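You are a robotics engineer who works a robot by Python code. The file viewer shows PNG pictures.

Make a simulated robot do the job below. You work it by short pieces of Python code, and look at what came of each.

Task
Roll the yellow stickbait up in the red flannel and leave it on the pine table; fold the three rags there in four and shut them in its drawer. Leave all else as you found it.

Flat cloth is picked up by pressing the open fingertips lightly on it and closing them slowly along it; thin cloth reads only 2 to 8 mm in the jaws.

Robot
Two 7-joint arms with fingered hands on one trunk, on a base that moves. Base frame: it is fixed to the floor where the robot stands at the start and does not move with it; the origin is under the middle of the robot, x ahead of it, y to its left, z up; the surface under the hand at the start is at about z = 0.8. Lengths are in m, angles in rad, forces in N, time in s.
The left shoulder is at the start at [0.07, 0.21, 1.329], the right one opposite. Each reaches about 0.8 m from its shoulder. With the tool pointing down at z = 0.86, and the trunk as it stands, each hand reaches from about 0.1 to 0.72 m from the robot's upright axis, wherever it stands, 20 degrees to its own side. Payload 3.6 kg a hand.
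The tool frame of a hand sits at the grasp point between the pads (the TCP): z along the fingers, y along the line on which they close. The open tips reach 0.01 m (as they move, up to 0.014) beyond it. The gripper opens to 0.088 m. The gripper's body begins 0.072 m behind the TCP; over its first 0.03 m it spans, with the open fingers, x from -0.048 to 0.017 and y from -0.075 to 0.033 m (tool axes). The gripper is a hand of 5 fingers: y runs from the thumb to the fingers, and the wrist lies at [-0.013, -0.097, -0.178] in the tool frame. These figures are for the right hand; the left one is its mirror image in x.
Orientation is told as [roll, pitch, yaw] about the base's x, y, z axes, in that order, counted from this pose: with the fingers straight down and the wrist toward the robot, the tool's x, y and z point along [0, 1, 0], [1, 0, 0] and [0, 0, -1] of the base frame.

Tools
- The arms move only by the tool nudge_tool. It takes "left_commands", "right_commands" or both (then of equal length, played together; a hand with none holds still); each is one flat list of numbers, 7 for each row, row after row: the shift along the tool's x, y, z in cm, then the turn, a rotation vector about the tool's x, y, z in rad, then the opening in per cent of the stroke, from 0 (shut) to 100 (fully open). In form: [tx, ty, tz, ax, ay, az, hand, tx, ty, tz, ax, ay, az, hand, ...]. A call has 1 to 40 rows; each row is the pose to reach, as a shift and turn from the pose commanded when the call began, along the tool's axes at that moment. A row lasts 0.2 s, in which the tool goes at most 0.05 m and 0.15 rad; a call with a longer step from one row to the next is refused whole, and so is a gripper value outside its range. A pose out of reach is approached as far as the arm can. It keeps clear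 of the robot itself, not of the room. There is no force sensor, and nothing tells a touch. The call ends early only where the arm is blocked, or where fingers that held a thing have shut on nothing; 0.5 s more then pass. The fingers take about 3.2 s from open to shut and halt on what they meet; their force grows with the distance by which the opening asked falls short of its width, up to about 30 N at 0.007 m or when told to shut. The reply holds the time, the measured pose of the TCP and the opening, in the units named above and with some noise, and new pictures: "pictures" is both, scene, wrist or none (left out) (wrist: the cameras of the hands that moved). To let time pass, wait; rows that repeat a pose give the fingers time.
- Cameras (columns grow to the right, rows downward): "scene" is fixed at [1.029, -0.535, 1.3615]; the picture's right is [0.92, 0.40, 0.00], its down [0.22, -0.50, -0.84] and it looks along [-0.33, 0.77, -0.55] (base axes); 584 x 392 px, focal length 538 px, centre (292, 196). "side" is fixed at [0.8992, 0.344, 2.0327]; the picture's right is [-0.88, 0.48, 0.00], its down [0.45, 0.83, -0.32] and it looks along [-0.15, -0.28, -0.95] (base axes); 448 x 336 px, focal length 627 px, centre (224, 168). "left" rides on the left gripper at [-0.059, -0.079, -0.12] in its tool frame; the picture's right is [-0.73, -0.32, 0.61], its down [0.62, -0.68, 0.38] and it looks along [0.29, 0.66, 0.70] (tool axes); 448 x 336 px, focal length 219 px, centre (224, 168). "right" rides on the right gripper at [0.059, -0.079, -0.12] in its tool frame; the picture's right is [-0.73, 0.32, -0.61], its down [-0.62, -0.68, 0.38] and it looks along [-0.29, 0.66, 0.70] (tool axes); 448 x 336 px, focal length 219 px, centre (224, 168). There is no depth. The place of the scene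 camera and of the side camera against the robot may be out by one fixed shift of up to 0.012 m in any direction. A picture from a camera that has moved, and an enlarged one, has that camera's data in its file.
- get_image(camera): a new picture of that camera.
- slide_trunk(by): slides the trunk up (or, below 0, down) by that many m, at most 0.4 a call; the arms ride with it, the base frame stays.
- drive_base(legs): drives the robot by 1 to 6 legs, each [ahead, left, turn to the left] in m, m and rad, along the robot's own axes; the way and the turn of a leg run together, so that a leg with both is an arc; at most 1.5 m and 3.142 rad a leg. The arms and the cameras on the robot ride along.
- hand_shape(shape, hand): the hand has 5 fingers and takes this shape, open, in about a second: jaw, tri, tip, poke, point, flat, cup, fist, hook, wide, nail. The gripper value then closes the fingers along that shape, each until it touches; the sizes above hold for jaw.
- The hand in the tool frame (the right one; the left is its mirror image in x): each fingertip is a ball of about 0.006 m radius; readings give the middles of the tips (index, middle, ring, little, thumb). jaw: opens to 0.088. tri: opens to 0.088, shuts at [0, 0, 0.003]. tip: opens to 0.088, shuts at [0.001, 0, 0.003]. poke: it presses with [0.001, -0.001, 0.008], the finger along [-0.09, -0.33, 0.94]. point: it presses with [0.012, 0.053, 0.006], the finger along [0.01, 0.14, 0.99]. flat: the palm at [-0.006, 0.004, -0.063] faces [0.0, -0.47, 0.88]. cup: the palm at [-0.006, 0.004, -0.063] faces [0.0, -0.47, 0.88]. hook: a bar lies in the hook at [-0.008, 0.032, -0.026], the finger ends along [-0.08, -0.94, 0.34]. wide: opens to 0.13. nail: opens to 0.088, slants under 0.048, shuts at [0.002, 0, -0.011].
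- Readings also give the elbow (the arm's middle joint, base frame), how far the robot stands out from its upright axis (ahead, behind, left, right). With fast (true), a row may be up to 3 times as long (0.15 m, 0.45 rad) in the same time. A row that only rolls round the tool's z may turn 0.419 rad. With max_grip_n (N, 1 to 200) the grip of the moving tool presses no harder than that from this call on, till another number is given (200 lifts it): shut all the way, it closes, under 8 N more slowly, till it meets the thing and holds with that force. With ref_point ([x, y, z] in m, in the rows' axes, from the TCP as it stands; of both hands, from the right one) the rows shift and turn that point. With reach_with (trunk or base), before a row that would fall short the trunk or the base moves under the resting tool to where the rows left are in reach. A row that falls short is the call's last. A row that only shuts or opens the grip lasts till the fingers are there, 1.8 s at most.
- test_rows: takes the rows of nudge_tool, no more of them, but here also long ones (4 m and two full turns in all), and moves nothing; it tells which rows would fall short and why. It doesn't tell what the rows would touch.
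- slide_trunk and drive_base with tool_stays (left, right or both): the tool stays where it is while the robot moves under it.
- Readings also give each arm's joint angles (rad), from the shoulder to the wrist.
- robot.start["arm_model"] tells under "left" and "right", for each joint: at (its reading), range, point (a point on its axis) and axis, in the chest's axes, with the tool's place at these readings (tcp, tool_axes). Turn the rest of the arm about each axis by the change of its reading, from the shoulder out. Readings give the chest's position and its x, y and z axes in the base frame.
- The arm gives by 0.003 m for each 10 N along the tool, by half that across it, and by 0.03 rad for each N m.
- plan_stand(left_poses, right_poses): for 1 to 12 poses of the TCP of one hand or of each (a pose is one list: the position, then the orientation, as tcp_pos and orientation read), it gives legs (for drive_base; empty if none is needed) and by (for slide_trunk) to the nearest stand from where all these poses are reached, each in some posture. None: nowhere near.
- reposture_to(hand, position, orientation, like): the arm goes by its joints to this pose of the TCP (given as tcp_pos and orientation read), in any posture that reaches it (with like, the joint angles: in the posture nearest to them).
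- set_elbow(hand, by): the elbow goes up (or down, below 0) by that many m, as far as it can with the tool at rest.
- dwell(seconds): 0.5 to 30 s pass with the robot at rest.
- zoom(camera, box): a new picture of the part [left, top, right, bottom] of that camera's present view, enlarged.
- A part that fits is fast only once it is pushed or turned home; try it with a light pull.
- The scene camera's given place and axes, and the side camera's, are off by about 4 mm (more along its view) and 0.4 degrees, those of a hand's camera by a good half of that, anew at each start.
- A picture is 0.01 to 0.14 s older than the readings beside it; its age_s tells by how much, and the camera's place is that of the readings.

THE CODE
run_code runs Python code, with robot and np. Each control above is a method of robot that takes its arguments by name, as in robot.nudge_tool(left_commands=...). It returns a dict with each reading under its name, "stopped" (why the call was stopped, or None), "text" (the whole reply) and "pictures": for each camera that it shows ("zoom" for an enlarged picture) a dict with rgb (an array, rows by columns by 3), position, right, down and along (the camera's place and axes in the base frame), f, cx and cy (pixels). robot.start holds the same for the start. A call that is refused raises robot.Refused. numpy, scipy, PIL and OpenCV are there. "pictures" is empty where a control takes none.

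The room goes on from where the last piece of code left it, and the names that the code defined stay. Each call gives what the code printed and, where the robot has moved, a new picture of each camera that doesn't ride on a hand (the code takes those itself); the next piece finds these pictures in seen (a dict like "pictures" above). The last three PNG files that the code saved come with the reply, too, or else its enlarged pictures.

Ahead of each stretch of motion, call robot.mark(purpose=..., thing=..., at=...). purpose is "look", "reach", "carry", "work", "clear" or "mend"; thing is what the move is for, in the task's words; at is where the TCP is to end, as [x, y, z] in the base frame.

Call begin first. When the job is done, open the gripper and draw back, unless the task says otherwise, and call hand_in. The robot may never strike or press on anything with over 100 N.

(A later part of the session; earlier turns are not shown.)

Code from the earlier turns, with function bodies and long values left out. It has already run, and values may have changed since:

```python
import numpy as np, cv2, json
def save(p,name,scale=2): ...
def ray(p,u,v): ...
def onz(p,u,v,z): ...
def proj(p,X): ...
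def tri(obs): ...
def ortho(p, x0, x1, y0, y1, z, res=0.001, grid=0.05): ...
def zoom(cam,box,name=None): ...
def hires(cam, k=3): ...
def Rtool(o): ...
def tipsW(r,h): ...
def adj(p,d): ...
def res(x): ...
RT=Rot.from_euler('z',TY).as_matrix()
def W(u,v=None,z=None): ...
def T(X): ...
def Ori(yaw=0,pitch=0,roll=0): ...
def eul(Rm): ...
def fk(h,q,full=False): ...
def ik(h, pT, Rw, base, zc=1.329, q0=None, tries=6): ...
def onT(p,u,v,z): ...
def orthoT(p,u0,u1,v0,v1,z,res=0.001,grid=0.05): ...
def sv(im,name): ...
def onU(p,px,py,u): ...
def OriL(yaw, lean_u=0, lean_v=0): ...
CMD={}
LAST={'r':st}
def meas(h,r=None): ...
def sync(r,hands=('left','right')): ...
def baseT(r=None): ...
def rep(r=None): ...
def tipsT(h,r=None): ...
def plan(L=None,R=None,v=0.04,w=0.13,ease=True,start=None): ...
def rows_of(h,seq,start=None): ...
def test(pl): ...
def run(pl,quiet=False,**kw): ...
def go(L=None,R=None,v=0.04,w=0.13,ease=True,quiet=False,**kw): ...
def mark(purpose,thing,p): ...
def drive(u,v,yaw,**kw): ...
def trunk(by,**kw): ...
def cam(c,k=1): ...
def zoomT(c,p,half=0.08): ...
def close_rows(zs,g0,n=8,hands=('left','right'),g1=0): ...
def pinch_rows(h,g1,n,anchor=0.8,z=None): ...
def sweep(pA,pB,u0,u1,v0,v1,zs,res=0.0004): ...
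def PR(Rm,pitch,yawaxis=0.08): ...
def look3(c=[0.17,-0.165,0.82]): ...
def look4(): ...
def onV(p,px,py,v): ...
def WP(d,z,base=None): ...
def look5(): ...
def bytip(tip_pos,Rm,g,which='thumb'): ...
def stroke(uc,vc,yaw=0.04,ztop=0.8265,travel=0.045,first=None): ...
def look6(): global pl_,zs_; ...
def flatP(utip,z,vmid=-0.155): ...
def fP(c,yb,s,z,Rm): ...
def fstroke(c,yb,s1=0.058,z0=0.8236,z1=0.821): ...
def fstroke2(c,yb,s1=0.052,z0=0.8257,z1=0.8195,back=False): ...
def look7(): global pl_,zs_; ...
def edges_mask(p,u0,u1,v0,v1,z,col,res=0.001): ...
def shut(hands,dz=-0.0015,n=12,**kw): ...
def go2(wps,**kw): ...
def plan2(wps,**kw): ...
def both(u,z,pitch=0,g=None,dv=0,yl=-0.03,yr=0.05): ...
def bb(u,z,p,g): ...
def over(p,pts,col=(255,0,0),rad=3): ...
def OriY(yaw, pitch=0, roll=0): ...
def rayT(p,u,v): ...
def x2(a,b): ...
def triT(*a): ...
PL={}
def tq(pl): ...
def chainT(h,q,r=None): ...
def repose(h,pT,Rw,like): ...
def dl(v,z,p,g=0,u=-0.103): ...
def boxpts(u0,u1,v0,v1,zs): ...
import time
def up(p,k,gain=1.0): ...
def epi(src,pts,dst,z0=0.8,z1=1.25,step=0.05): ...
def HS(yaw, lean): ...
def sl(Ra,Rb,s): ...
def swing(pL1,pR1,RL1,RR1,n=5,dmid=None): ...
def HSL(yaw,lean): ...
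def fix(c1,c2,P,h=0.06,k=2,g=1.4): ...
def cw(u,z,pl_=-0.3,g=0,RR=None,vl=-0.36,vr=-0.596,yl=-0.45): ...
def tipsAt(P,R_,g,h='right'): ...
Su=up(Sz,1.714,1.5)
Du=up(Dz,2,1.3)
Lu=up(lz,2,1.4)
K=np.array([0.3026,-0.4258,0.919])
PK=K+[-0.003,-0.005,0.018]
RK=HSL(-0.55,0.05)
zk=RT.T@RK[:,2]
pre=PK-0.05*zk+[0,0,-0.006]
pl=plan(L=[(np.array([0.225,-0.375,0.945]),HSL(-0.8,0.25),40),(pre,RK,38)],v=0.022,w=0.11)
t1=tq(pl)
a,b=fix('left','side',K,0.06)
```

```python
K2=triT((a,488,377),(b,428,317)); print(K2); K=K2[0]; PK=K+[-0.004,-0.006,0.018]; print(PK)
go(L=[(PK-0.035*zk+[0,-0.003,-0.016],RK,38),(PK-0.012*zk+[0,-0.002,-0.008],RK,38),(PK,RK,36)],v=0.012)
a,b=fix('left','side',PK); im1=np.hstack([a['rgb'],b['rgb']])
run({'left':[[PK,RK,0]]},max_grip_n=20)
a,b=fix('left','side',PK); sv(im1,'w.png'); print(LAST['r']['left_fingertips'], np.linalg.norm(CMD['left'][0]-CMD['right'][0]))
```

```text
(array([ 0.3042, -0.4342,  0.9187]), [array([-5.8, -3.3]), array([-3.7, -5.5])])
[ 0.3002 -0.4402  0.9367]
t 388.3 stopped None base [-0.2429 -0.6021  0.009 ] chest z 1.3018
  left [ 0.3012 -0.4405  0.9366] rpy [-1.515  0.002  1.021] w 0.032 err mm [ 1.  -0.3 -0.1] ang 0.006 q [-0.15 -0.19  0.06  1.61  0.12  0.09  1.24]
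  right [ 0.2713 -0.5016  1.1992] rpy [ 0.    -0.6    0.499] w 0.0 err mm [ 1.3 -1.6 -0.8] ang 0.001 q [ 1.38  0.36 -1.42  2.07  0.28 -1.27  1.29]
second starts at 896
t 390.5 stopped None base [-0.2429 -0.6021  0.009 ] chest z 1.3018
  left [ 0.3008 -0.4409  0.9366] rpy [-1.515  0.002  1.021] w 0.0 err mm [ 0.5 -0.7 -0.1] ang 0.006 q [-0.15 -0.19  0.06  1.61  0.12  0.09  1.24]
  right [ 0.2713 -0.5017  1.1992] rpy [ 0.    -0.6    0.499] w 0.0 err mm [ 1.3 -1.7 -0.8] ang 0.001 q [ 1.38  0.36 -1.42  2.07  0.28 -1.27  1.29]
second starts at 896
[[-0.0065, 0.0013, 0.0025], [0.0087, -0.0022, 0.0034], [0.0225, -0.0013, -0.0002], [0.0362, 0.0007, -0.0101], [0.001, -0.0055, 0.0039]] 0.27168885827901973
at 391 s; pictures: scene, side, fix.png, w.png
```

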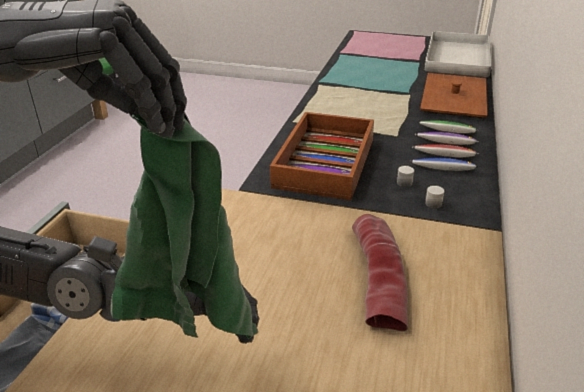

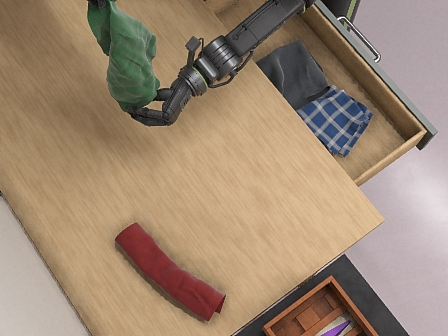

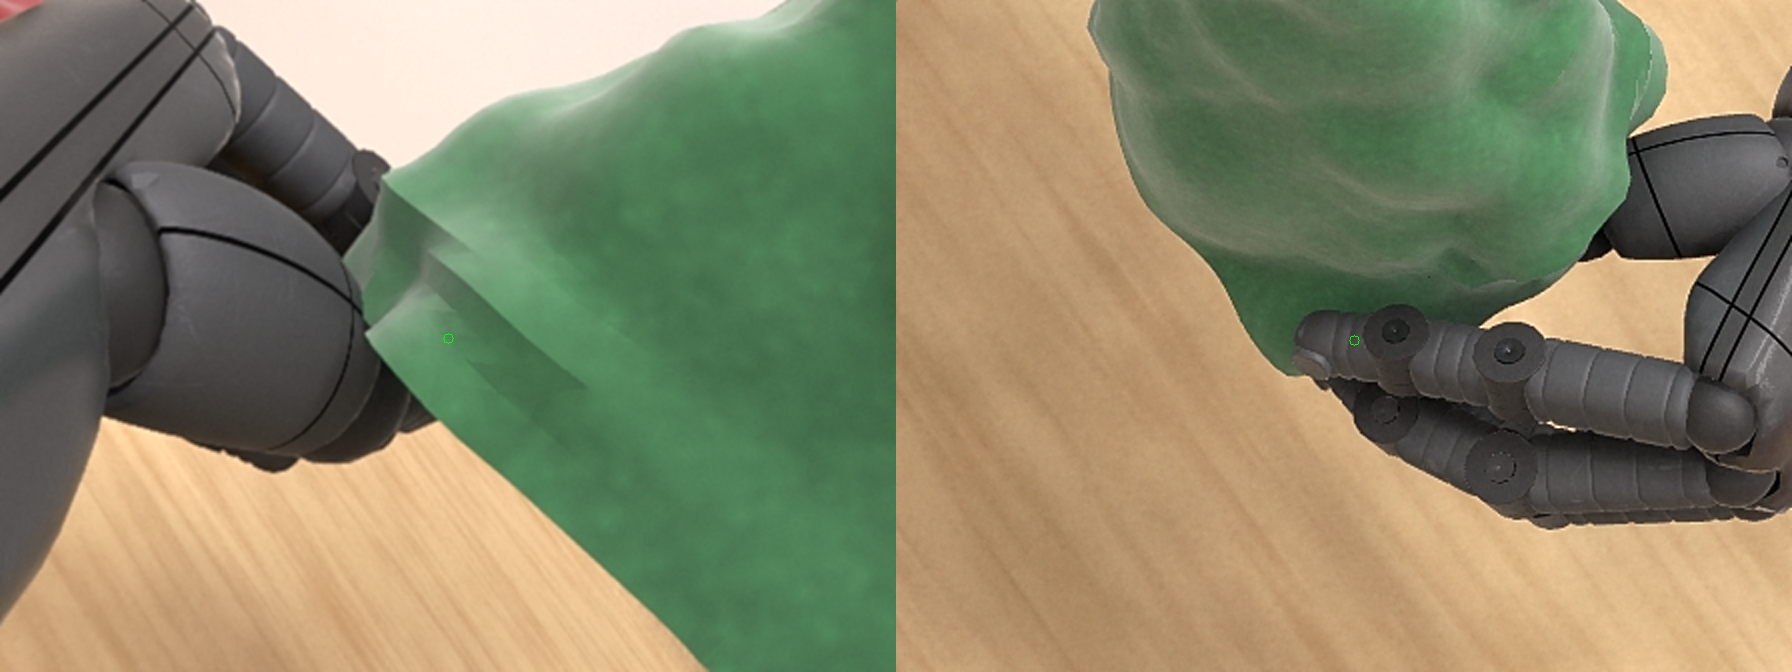

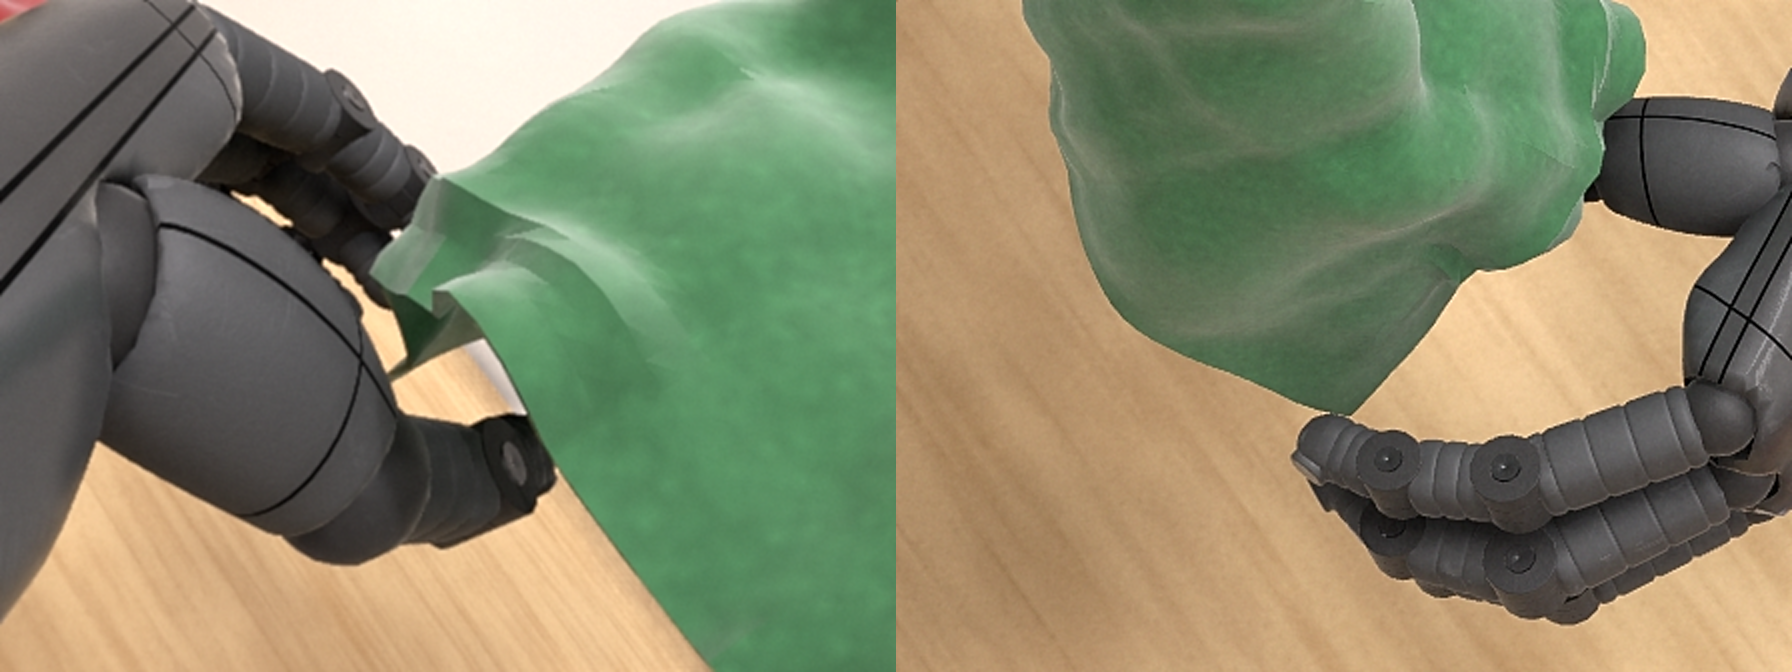

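```python
for yl,pit in ((-1.1,-0.6),(-0.8,-0.6),(-0.5,-0.6)):
    Ls,Rs=swing([0.22,-0.43,1.2],[0.345,-0.565,1.04],OriY(yl,pit),OriY(0.7,-0.3),n=6,dmid=0.015)
    pl=plan(L=Ls,R=Rs,v=0.03,w=0.12); PL[yl]=pl; print(yl,tq(pl))
for a_,b_ in zip(Ls,Rs): print(np.round(a_[0],3),np.round(b_[0],3))
```

```text
-1.1 (19, 'every row is in reach')
-0.8 (18, 'every row is in reach')
-0.5 (17, 'every row is in reach')
[ 0.273 -0.41   0.965] [ 0.296 -0.54   1.189]
[ 0.249 -0.39   1.006] [ 0.319 -0.568  1.166]
[ 0.231 -0.382  1.053] [ 0.336 -0.585  1.135]
[ 0.22  -0.387  1.104] [ 0.347 -0.59   1.102]
[ 0.216 -0.403  1.154] [ 0.35  -0.583  1.068]
[ 0.22 -0.43  1.2 ] [ 0.345 -0.565  1.04 ]
at 391 s; pictures: scene, side
```

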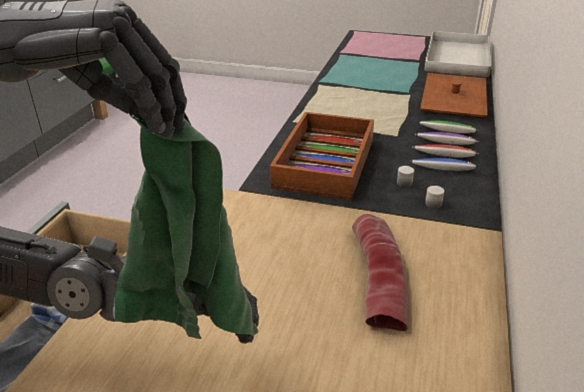

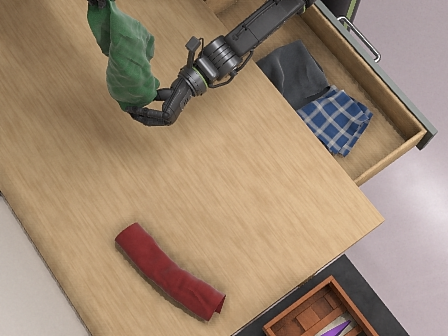

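```python
Ls,Rs=swing([0.26,-0.42,1.2],[0.27,-0.595,1.025],OriY(-0.7,-0.6),OriY(0.7,-0.3),n=6,dmid=0.012)
pl=plan(L=Ls,R=Rs,v=0.03,w=0.12); t1=tq(pl); print(t1)
if 'every' in t1[1]:
    mark('work','green rag',[0.26,-0.42,1.2]); run(pl,quiet=True)
    S0=cam('scene',2)
    mark('clear','green rag',[0.27,-0.62,1.03])
    go(R=[(np.array([0.27,-0.597,1.026]),OriY(0.7,-0.3),35),(np.array([0.27,-0.625,1.035]),HS(2.0,0.95),50)],v=0.012,w=0.1)
    time.sleep(2.5)
    Sz=zoomT('scene',[0.26,-0.43,1.02],0.18); Dz=zoomT('side',[0.26,-0.43,1.02],0.13); r_=cam('right',2)
    Su=up(Sz,1.7,1.4); Du=up(Dz,2.2,1.3); Ru=up(r_,1.1,1.3)
    sv(Su['rgb'],'s.png'); sv(Du['rgb'],'d.png'); sv(Ru['rgb'],'r.png')
```

```text
(17, 'every row is in reach')
t 400.0 stopped None base [-0.2429 -0.6021  0.009 ] chest z 1.3029
  left [ 0.2606 -0.4213  1.2002] rpy [-0.005 -0.602 -0.697] w 0.0 err mm [ 0.6 -1.3  0.2] ang 0.005 q [ 1.07  1.34 -1.05  2.23  1.14 -0.44  0.38]
  right [ 0.2713 -0.6253  1.0347] rpy [0.62  0.004 0.427] w 0.0432 err mm [ 1.3 -0.3 -0.3] ang 0.005 q [ 1.3   0.78 -1.63  1.79  1.38 -0.51  0.8 ]
at 403 s; pictures: scene, side, s.png, d.png, r.png
```

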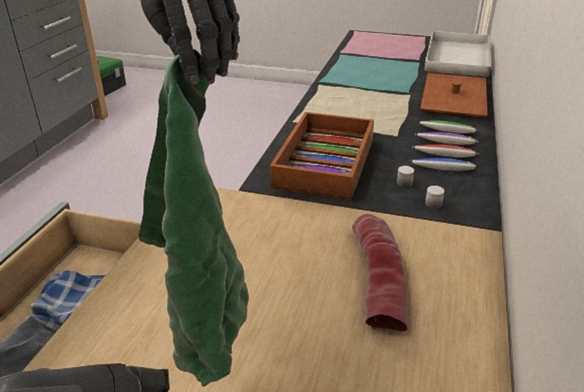

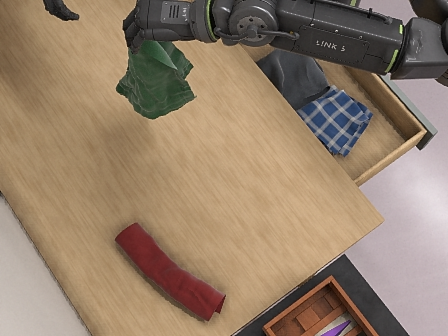

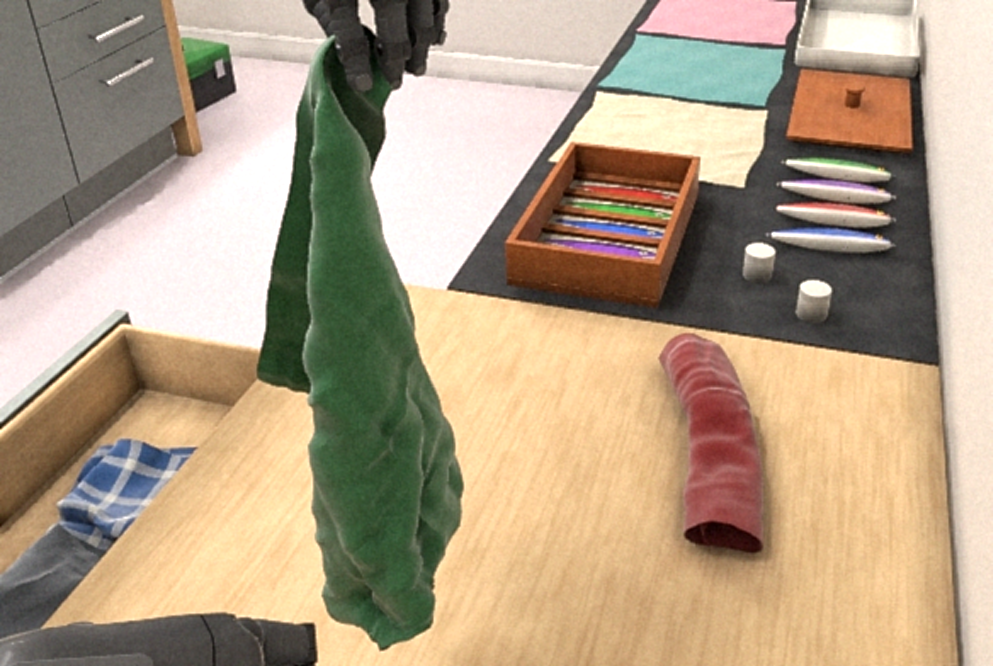

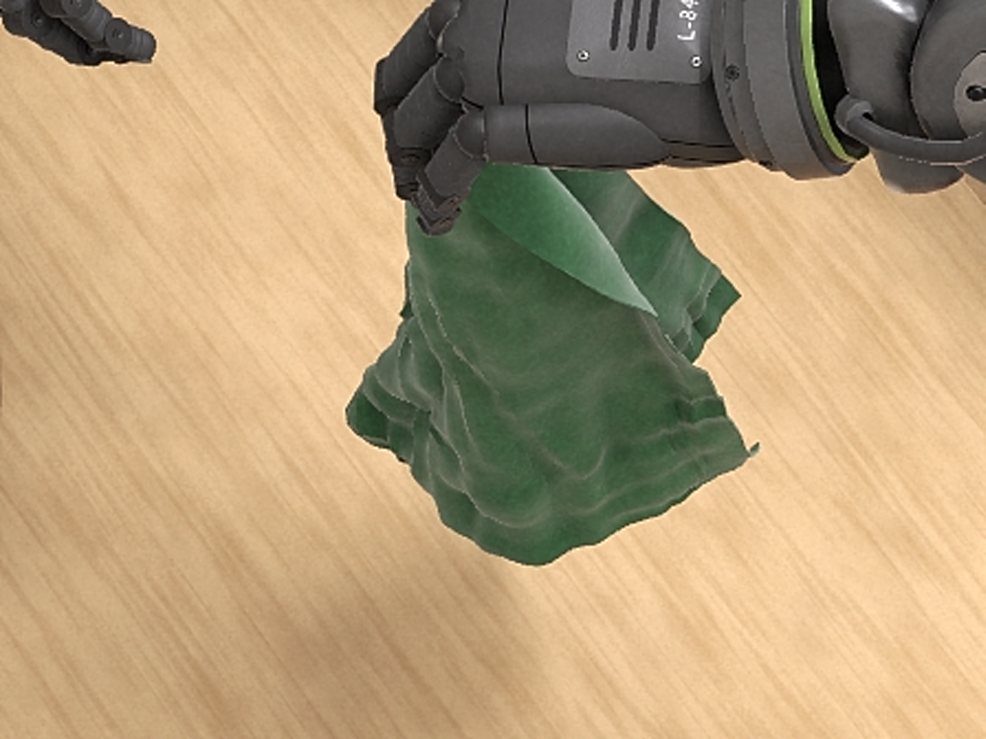

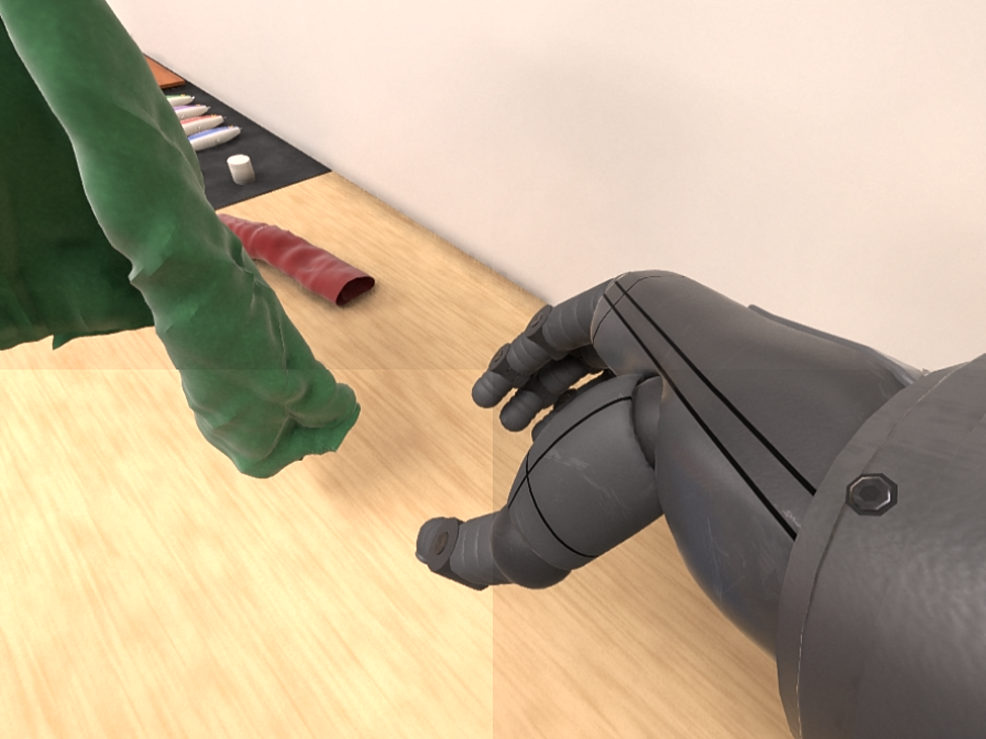

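```python
l=cam('left',2); Lu=up(l,1,1.3)
pts=[(740,295),(695,360),(757,447),(657,316),(540,565),(347,412),(690,235)]
sv(epi(Du,pts,Su,0.85,1.2,0.025),'s.png'); sv(epi(Du,pts,Ru,0.85,1.2,0.025),'r.png'); sv(Lu['rgb'],'l.png')
```

```text
at 406 s; pictures: s.png, r.png, l.png
```

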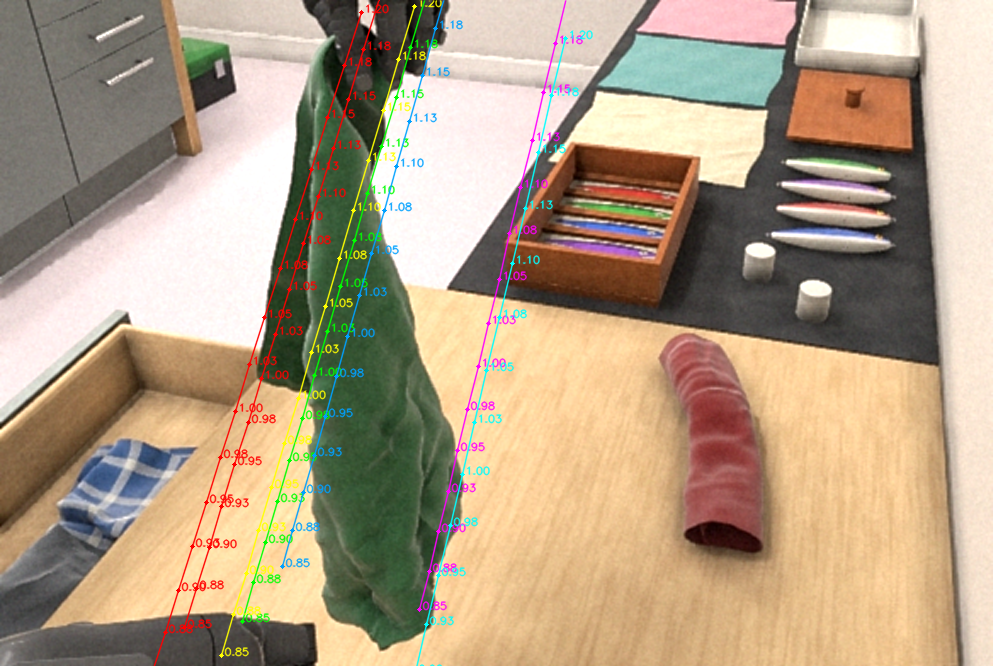

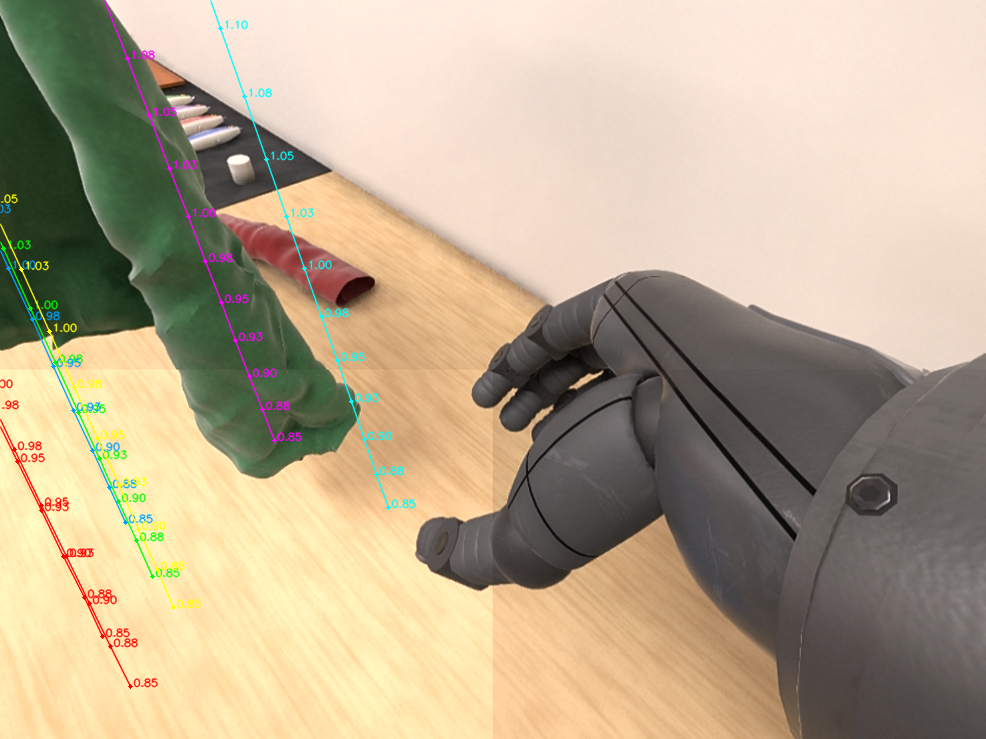

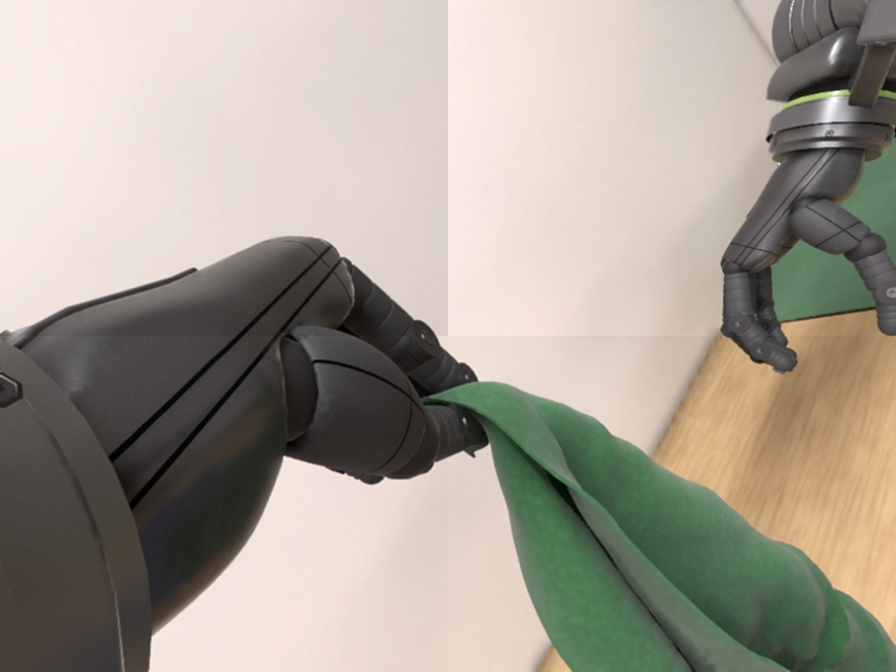

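```python
mark('reach','green rag',[0.2,-0.55,1.0])
pl=plan(L=[(np.array([0.30,-0.42,1.2]),OriY(0.0,-0.6),0)],R=[(np.array([0.22,-0.56,1.0]),HS(1.3,0.55),45)],v=0.02,w=0.09); t1=tq(pl); print(t1)
if 'every' in t1[1]:
    run(pl); time.sleep(2.5)
    Sz=zoomT('scene',[0.28,-0.43,1.02],0.18); Dz=zoomT('side',[0.28,-0.43,1.02],0.12); r_=cam('right',2)
    Su=up(Sz,1.7,1.5); Du=up(Dz,2.2,1.3); Ru=up(r_,1.1,1.5)
    sv(Su['rgb'],'s.png'); sv(Du['rgb'],'d.png'); sv(Ru['rgb'],'r.png')
```

```text
(11, 'every row is in reach')
t 409.1 stopped None base [-0.2429 -0.6021  0.009 ] chest z 1.3023
  left [ 0.3008 -0.4213  1.2   ] rpy [ 0.002 -0.599  0.   ] w 0.0 err mm [ 0.8 -1.3  0. ] ang 0.002 q [ 1.02  0.94 -0.98  2.32  0.26 -1.38  1.18]
  right [ 0.2214 -0.5605  0.9995] rpy [ 1.019 -0.002 -0.271] w 0.0403 err mm [ 1.4 -0.5 -0.5] ang 0.003 q [ 0.43  0.56 -1.09  2.06 -0.13 -0.83  2.08]
at 410 s; pictures: scene, side, s.png, d.png, r.png
```

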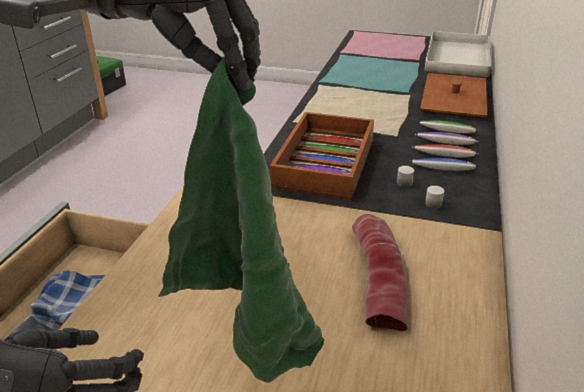

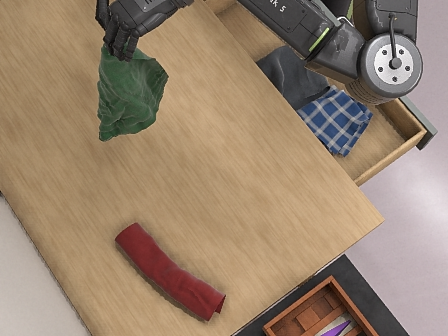

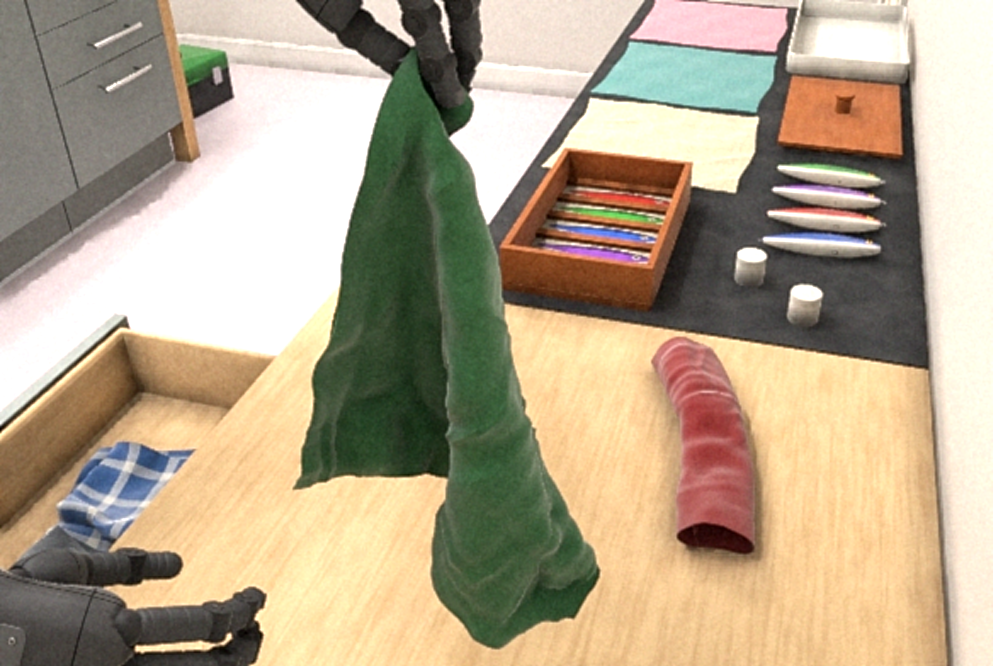

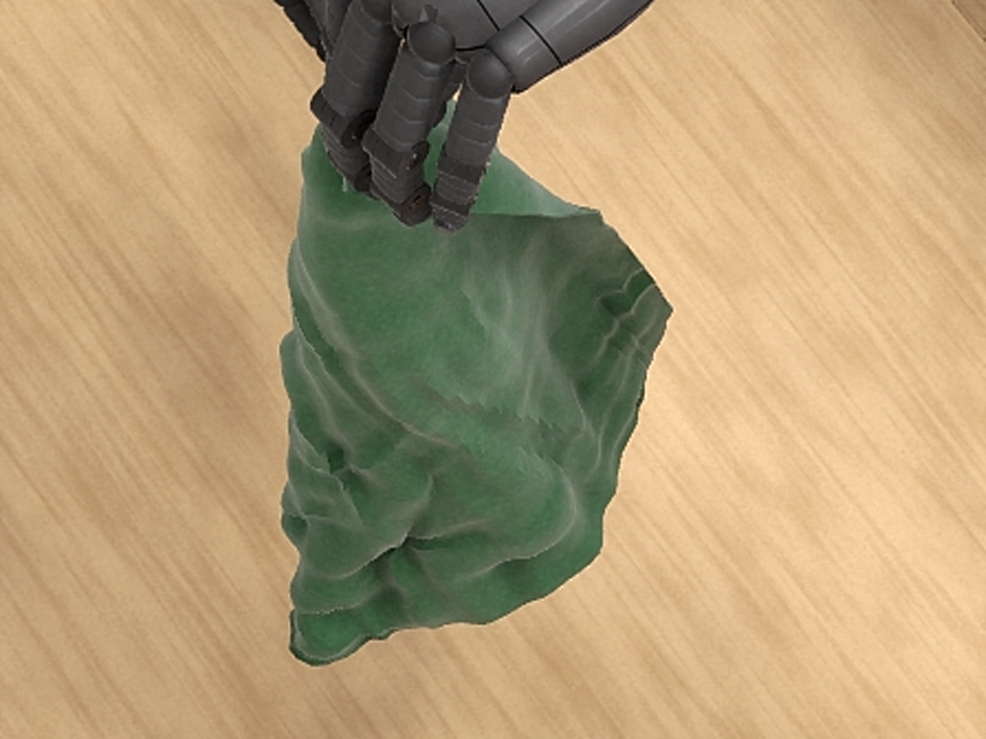

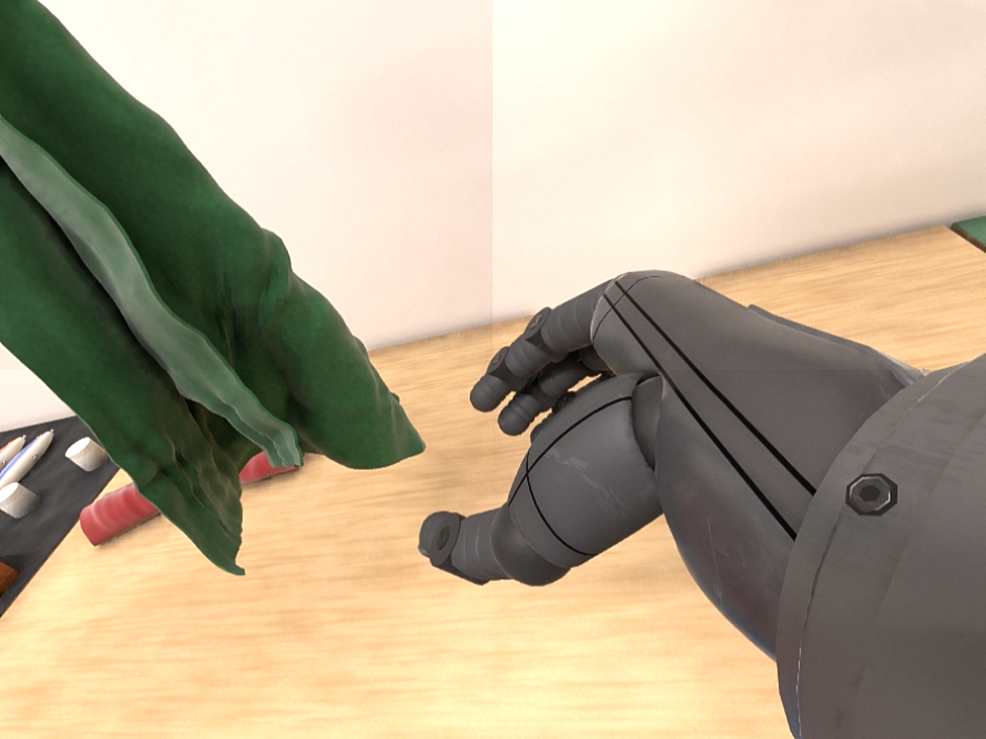

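```python
print('M R+S',triT((Ru,302,466),(Su,294,488)),'N R+S',triT((Ru,245,574),(Su,294,488)))
print('M R+D',triT((Ru,302,466),(Du,672,310)),'N R+D',triT((Ru,245,574),(Du,672,310)))
print('S+D',triT((Su,294,488),(Du,672,310)))
pts=[(302,466),(245,574),(272,466),(295,430),(240,480),(180,330)]
sv(epi(Ru,pts,Su,0.9,1.08,0.01),'s.png'); sv(epi(Ru,pts,Du,0.9,1.08,0.01),'d.png')
rz=up(zoom('right',[60,150,220,270]),2.2,1.7); sv(rz['rgb'],'r.png')
```

```text
M R+S (array([ 0.2311, -0.492 ,  1.0014]), [array([-2.5, -0.7]), array([-0.3,  1.8])]) N R+S (array([ 0.2089, -0.4583,  0.9686]), [array([5. , 0.9]), array([ 0.6, -3.3])])
M R+D (array([ 0.2317, -0.4535,  0.9751]), [array([-46.2,  49.1]), array([-75.9,  -5.7])]) N R+D (array([ 0.2114, -0.4452,  0.9601]), [array([-6.1,  7.2]), array([-9.2,  1.1])])
S+D (array([ 0.2043, -0.4478,  0.9543]), [array([5.4, 1.3]), array([ 5.2, -7.5])])
at 410 s; pictures: s.png, d.png, r.png
```

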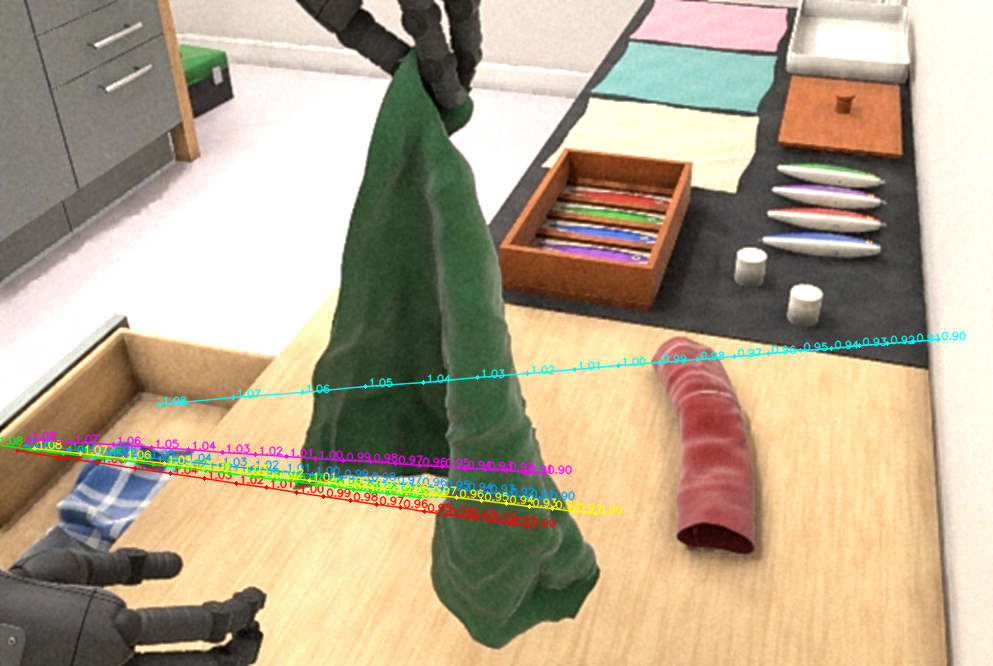

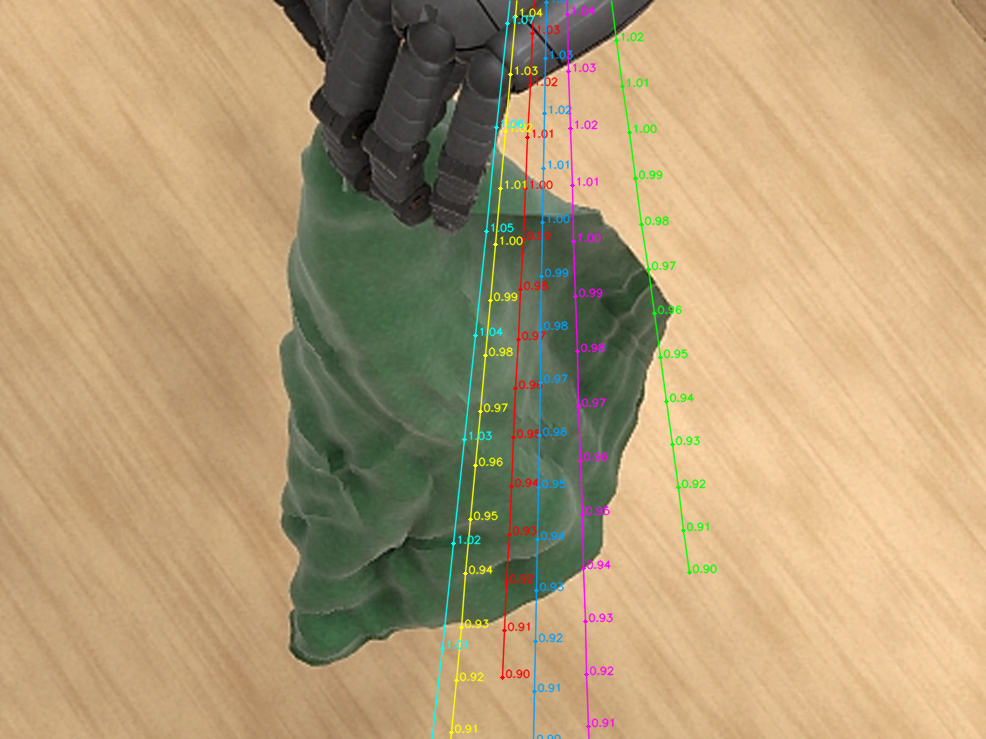

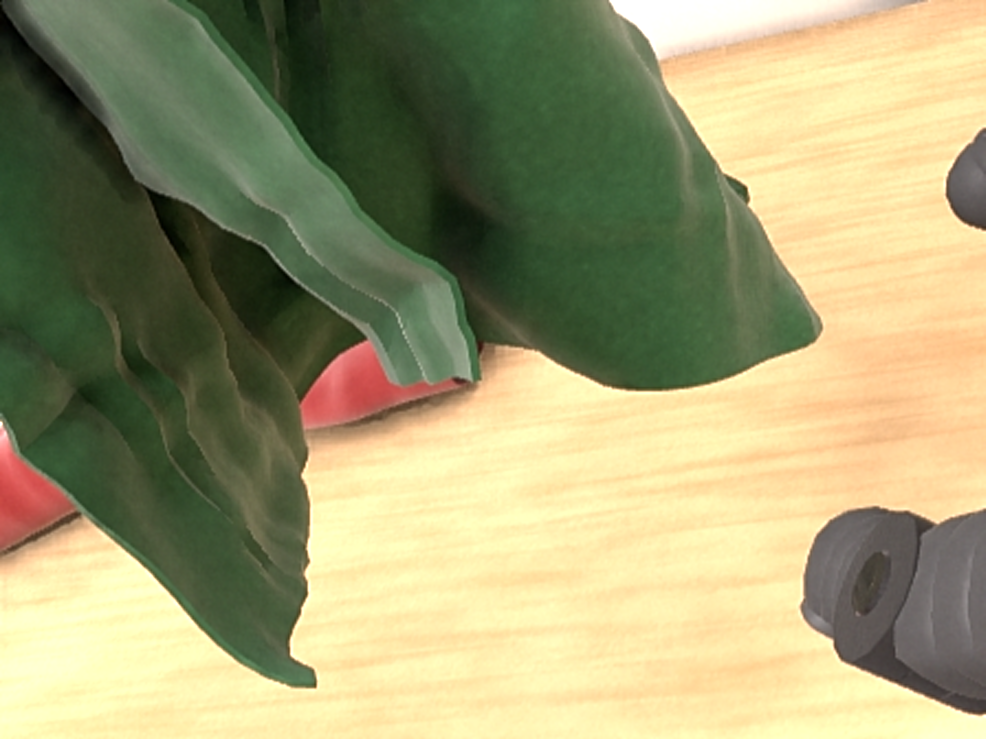

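```python
M=np.array([0.231,-0.492,1.001]); PM=M+[0.013,0.018,0.011]
RM=HS(1.1,0.45); zm=RT.T@RM[:,2]; pre=PM-0.06*zm; print(pre)
pl=plan(R=[(pre,RM,38)],v=0.015,w=0.08); t1=tq(pl); print(t1,tq(plan(R=[(pre,RM,38),(PM,RM,38)])))
if 'every' in t1[1]:
    mark('reach','green rag',PM); run(pl); time.sleep(1.5)
    a=up(zoomT('right',M,0.06),2,1.6); b=up(zoomT('scene',M,0.06),1.5,1.6)
    sv(over(a,[M],(255,0,0),5),'r.png'); sv(over(b,[M,[0.211,-0.445,0.96]],(255,0,0),5),'s.png')
```

```text
[ 0.2195 -0.5221  1.0381]
(6, 'every row is in reach') (5, 'every row is in reach')
t 411.6 stopped None base [-0.2429 -0.6021  0.009 ] chest z 1.3023
  left [ 0.3003 -0.4211  1.2001] rpy [-0.    -0.597  0.   ] w 0.0 err mm [ 0.3 -1.1  0.1] ang 0.003 q [ 1.02  0.95 -0.98  2.33  0.26 -1.38  1.18]
  right [ 0.2204 -0.5224  1.0377] rpy [ 1.121  0.002 -0.468] w 0.035 err mm [ 0.9 -0.3 -0.4] ang 0.003 q [ 0.35  0.34 -1.06  2.09 -0.39 -1.06  2.18]
at 412 s; pictures: scene, side, r.png, s.png
```

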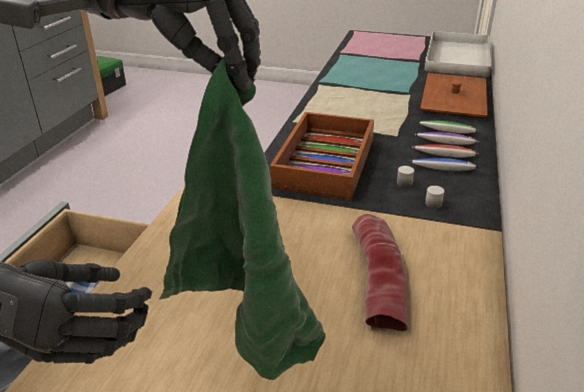

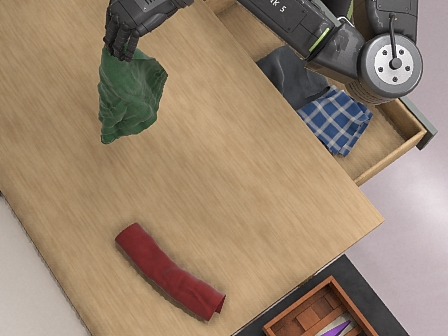

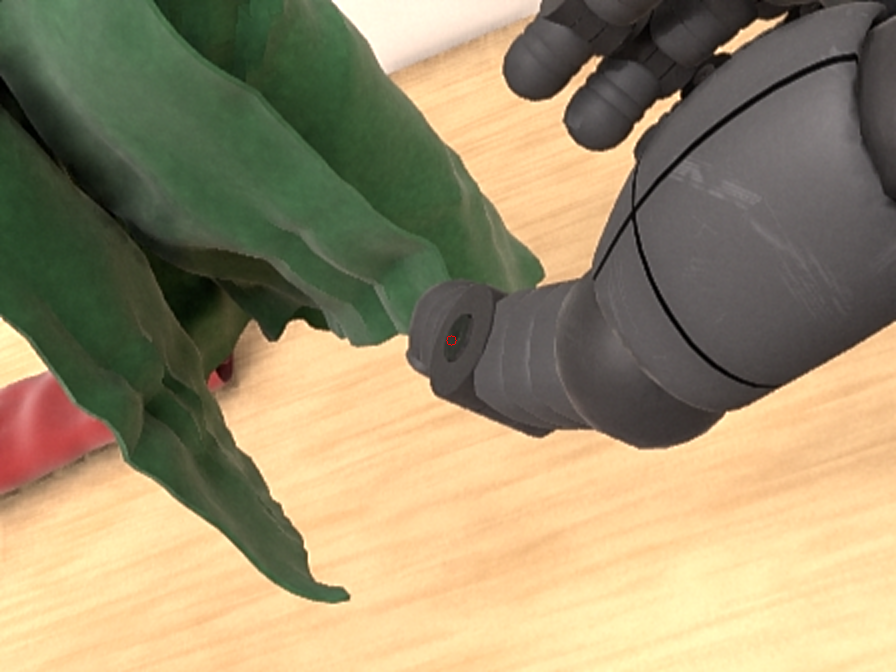

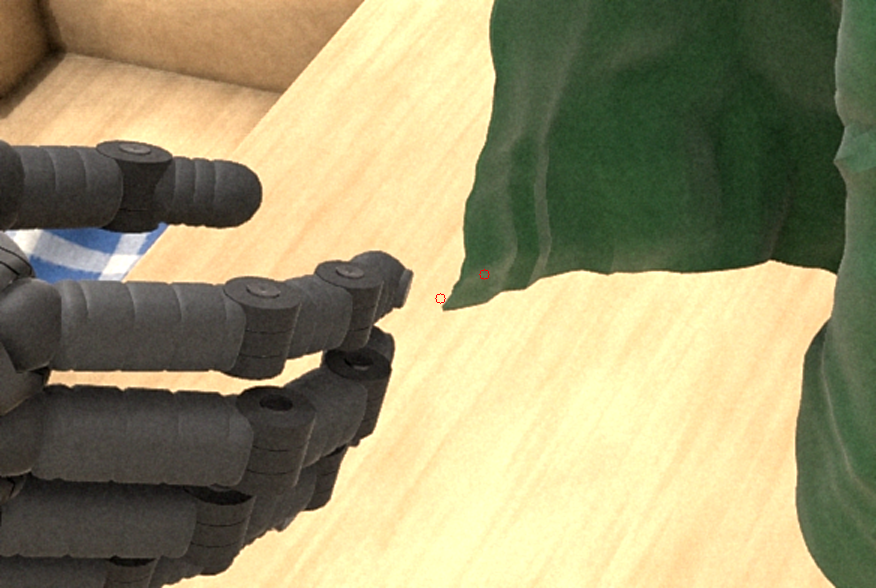

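```python
print('N RR',triT((Ru,245,574),(a,348,597)),' N a+scene',triT((a,348,597),(b,443,309)))
print('M hem RR',triT((Ru,273,466),(a,356,345)),'kink RR',triT((Ru,291,427),(a,430,242)))
c=up(zoomT('side',[0.22,-0.46,0.99],0.06),2,1.4)
pts=[(348,597),(356,345),(430,242),(410,335),(275,340),(255,92)]
b2=up(zoomT('scene',[0.235,-0.47,1.02],0.075),1.7,2.2)
sv(epi(a,pts,b2,0.94,1.08,0.01),'s.png'); sv(epi(a,pts,c,0.94,1.08,0.01),'d.png')
```

```text
N RR (array([ 0.2116, -0.4521,  0.9654]), [array([ 0. , -0.5]), array([0. , 1.1])])  N a+scene (array([ 0.2097, -0.4567,  0.9651]), [array([22.2,  5. ]), array([  9. , -17.3])])
M hem RR (array([ 0.2453, -0.4658,  0.99  ]), [array([ 0.2, -3.3]), array([0.9, 6.8])]) kink RR (array([ 0.2367, -0.4965,  1.0177]), [array([ 0.2, -5.1]), array([ 1.7, 10.3])])
at 412 s; pictures: s.png, d.png
```

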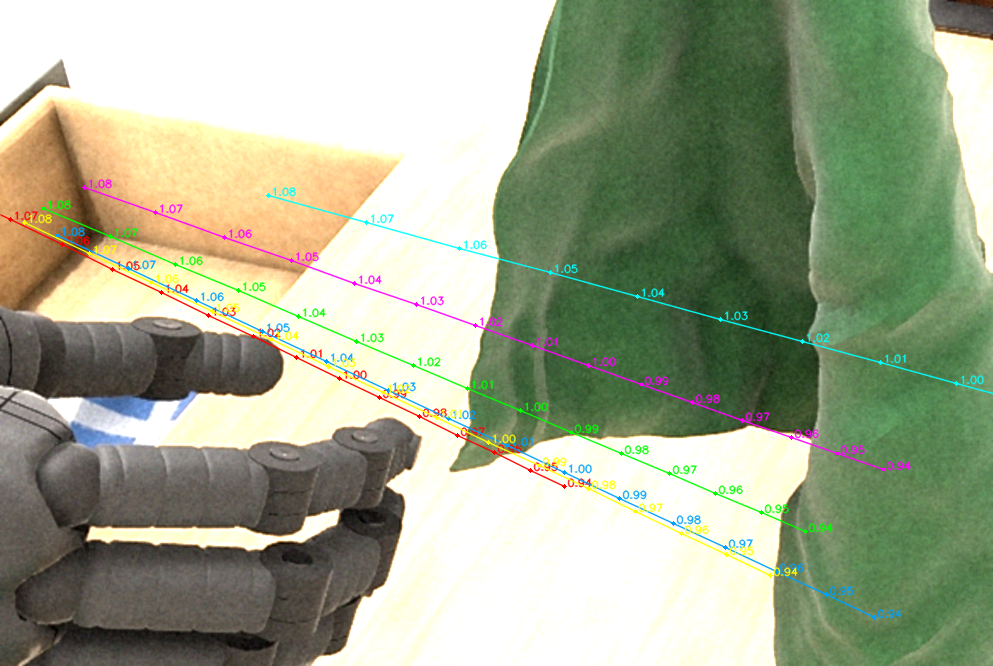

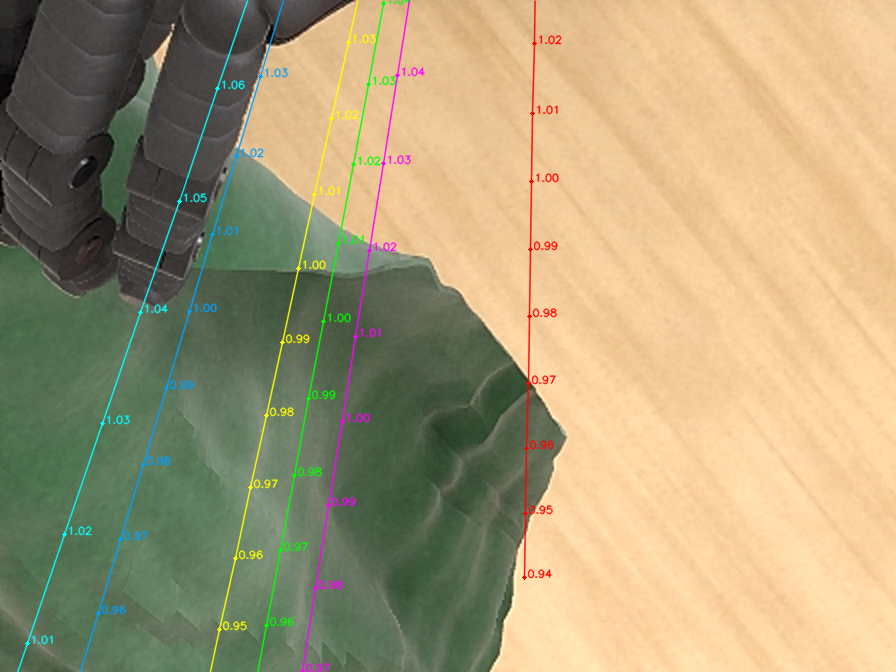

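```python
M=np.array([0.232,-0.494,1.0]); PM=M+[0.011,0.017,0.012]
go(R=[(PM-0.03*zm+[0,0,-0.004],RM,38),(PM,RM,36)],v=0.013)
a=up(zoomT('right',PM,0.055),2,1.6); b=up(zoomT('scene',PM,0.06),1.5,1.8)
sv(a['rgb'],'r.png'); sv(b['rgb'],'s.png')
```

```text
t 413.4 stopped None base [-0.2429 -0.6021  0.009 ] chest z 1.3025
  left [ 0.3002 -0.4209  1.2002] rpy [ 0.    -0.599  0.001] w 0.0 err mm [ 0.2 -0.9  0.2] ang 0.001 q [ 1.02  0.95 -0.98  2.33  0.26 -1.38  1.18]
  right [ 0.244  -0.4767  1.0115] rpy [ 1.121  0.002 -0.468] w 0.033 err mm [ 1.   0.3 -0.5] ang 0.003 q [ 0.39  0.19 -1.08  1.85 -0.45 -0.98  2.22]
at 413 s; pictures: scene, side, r.png, s.png
```

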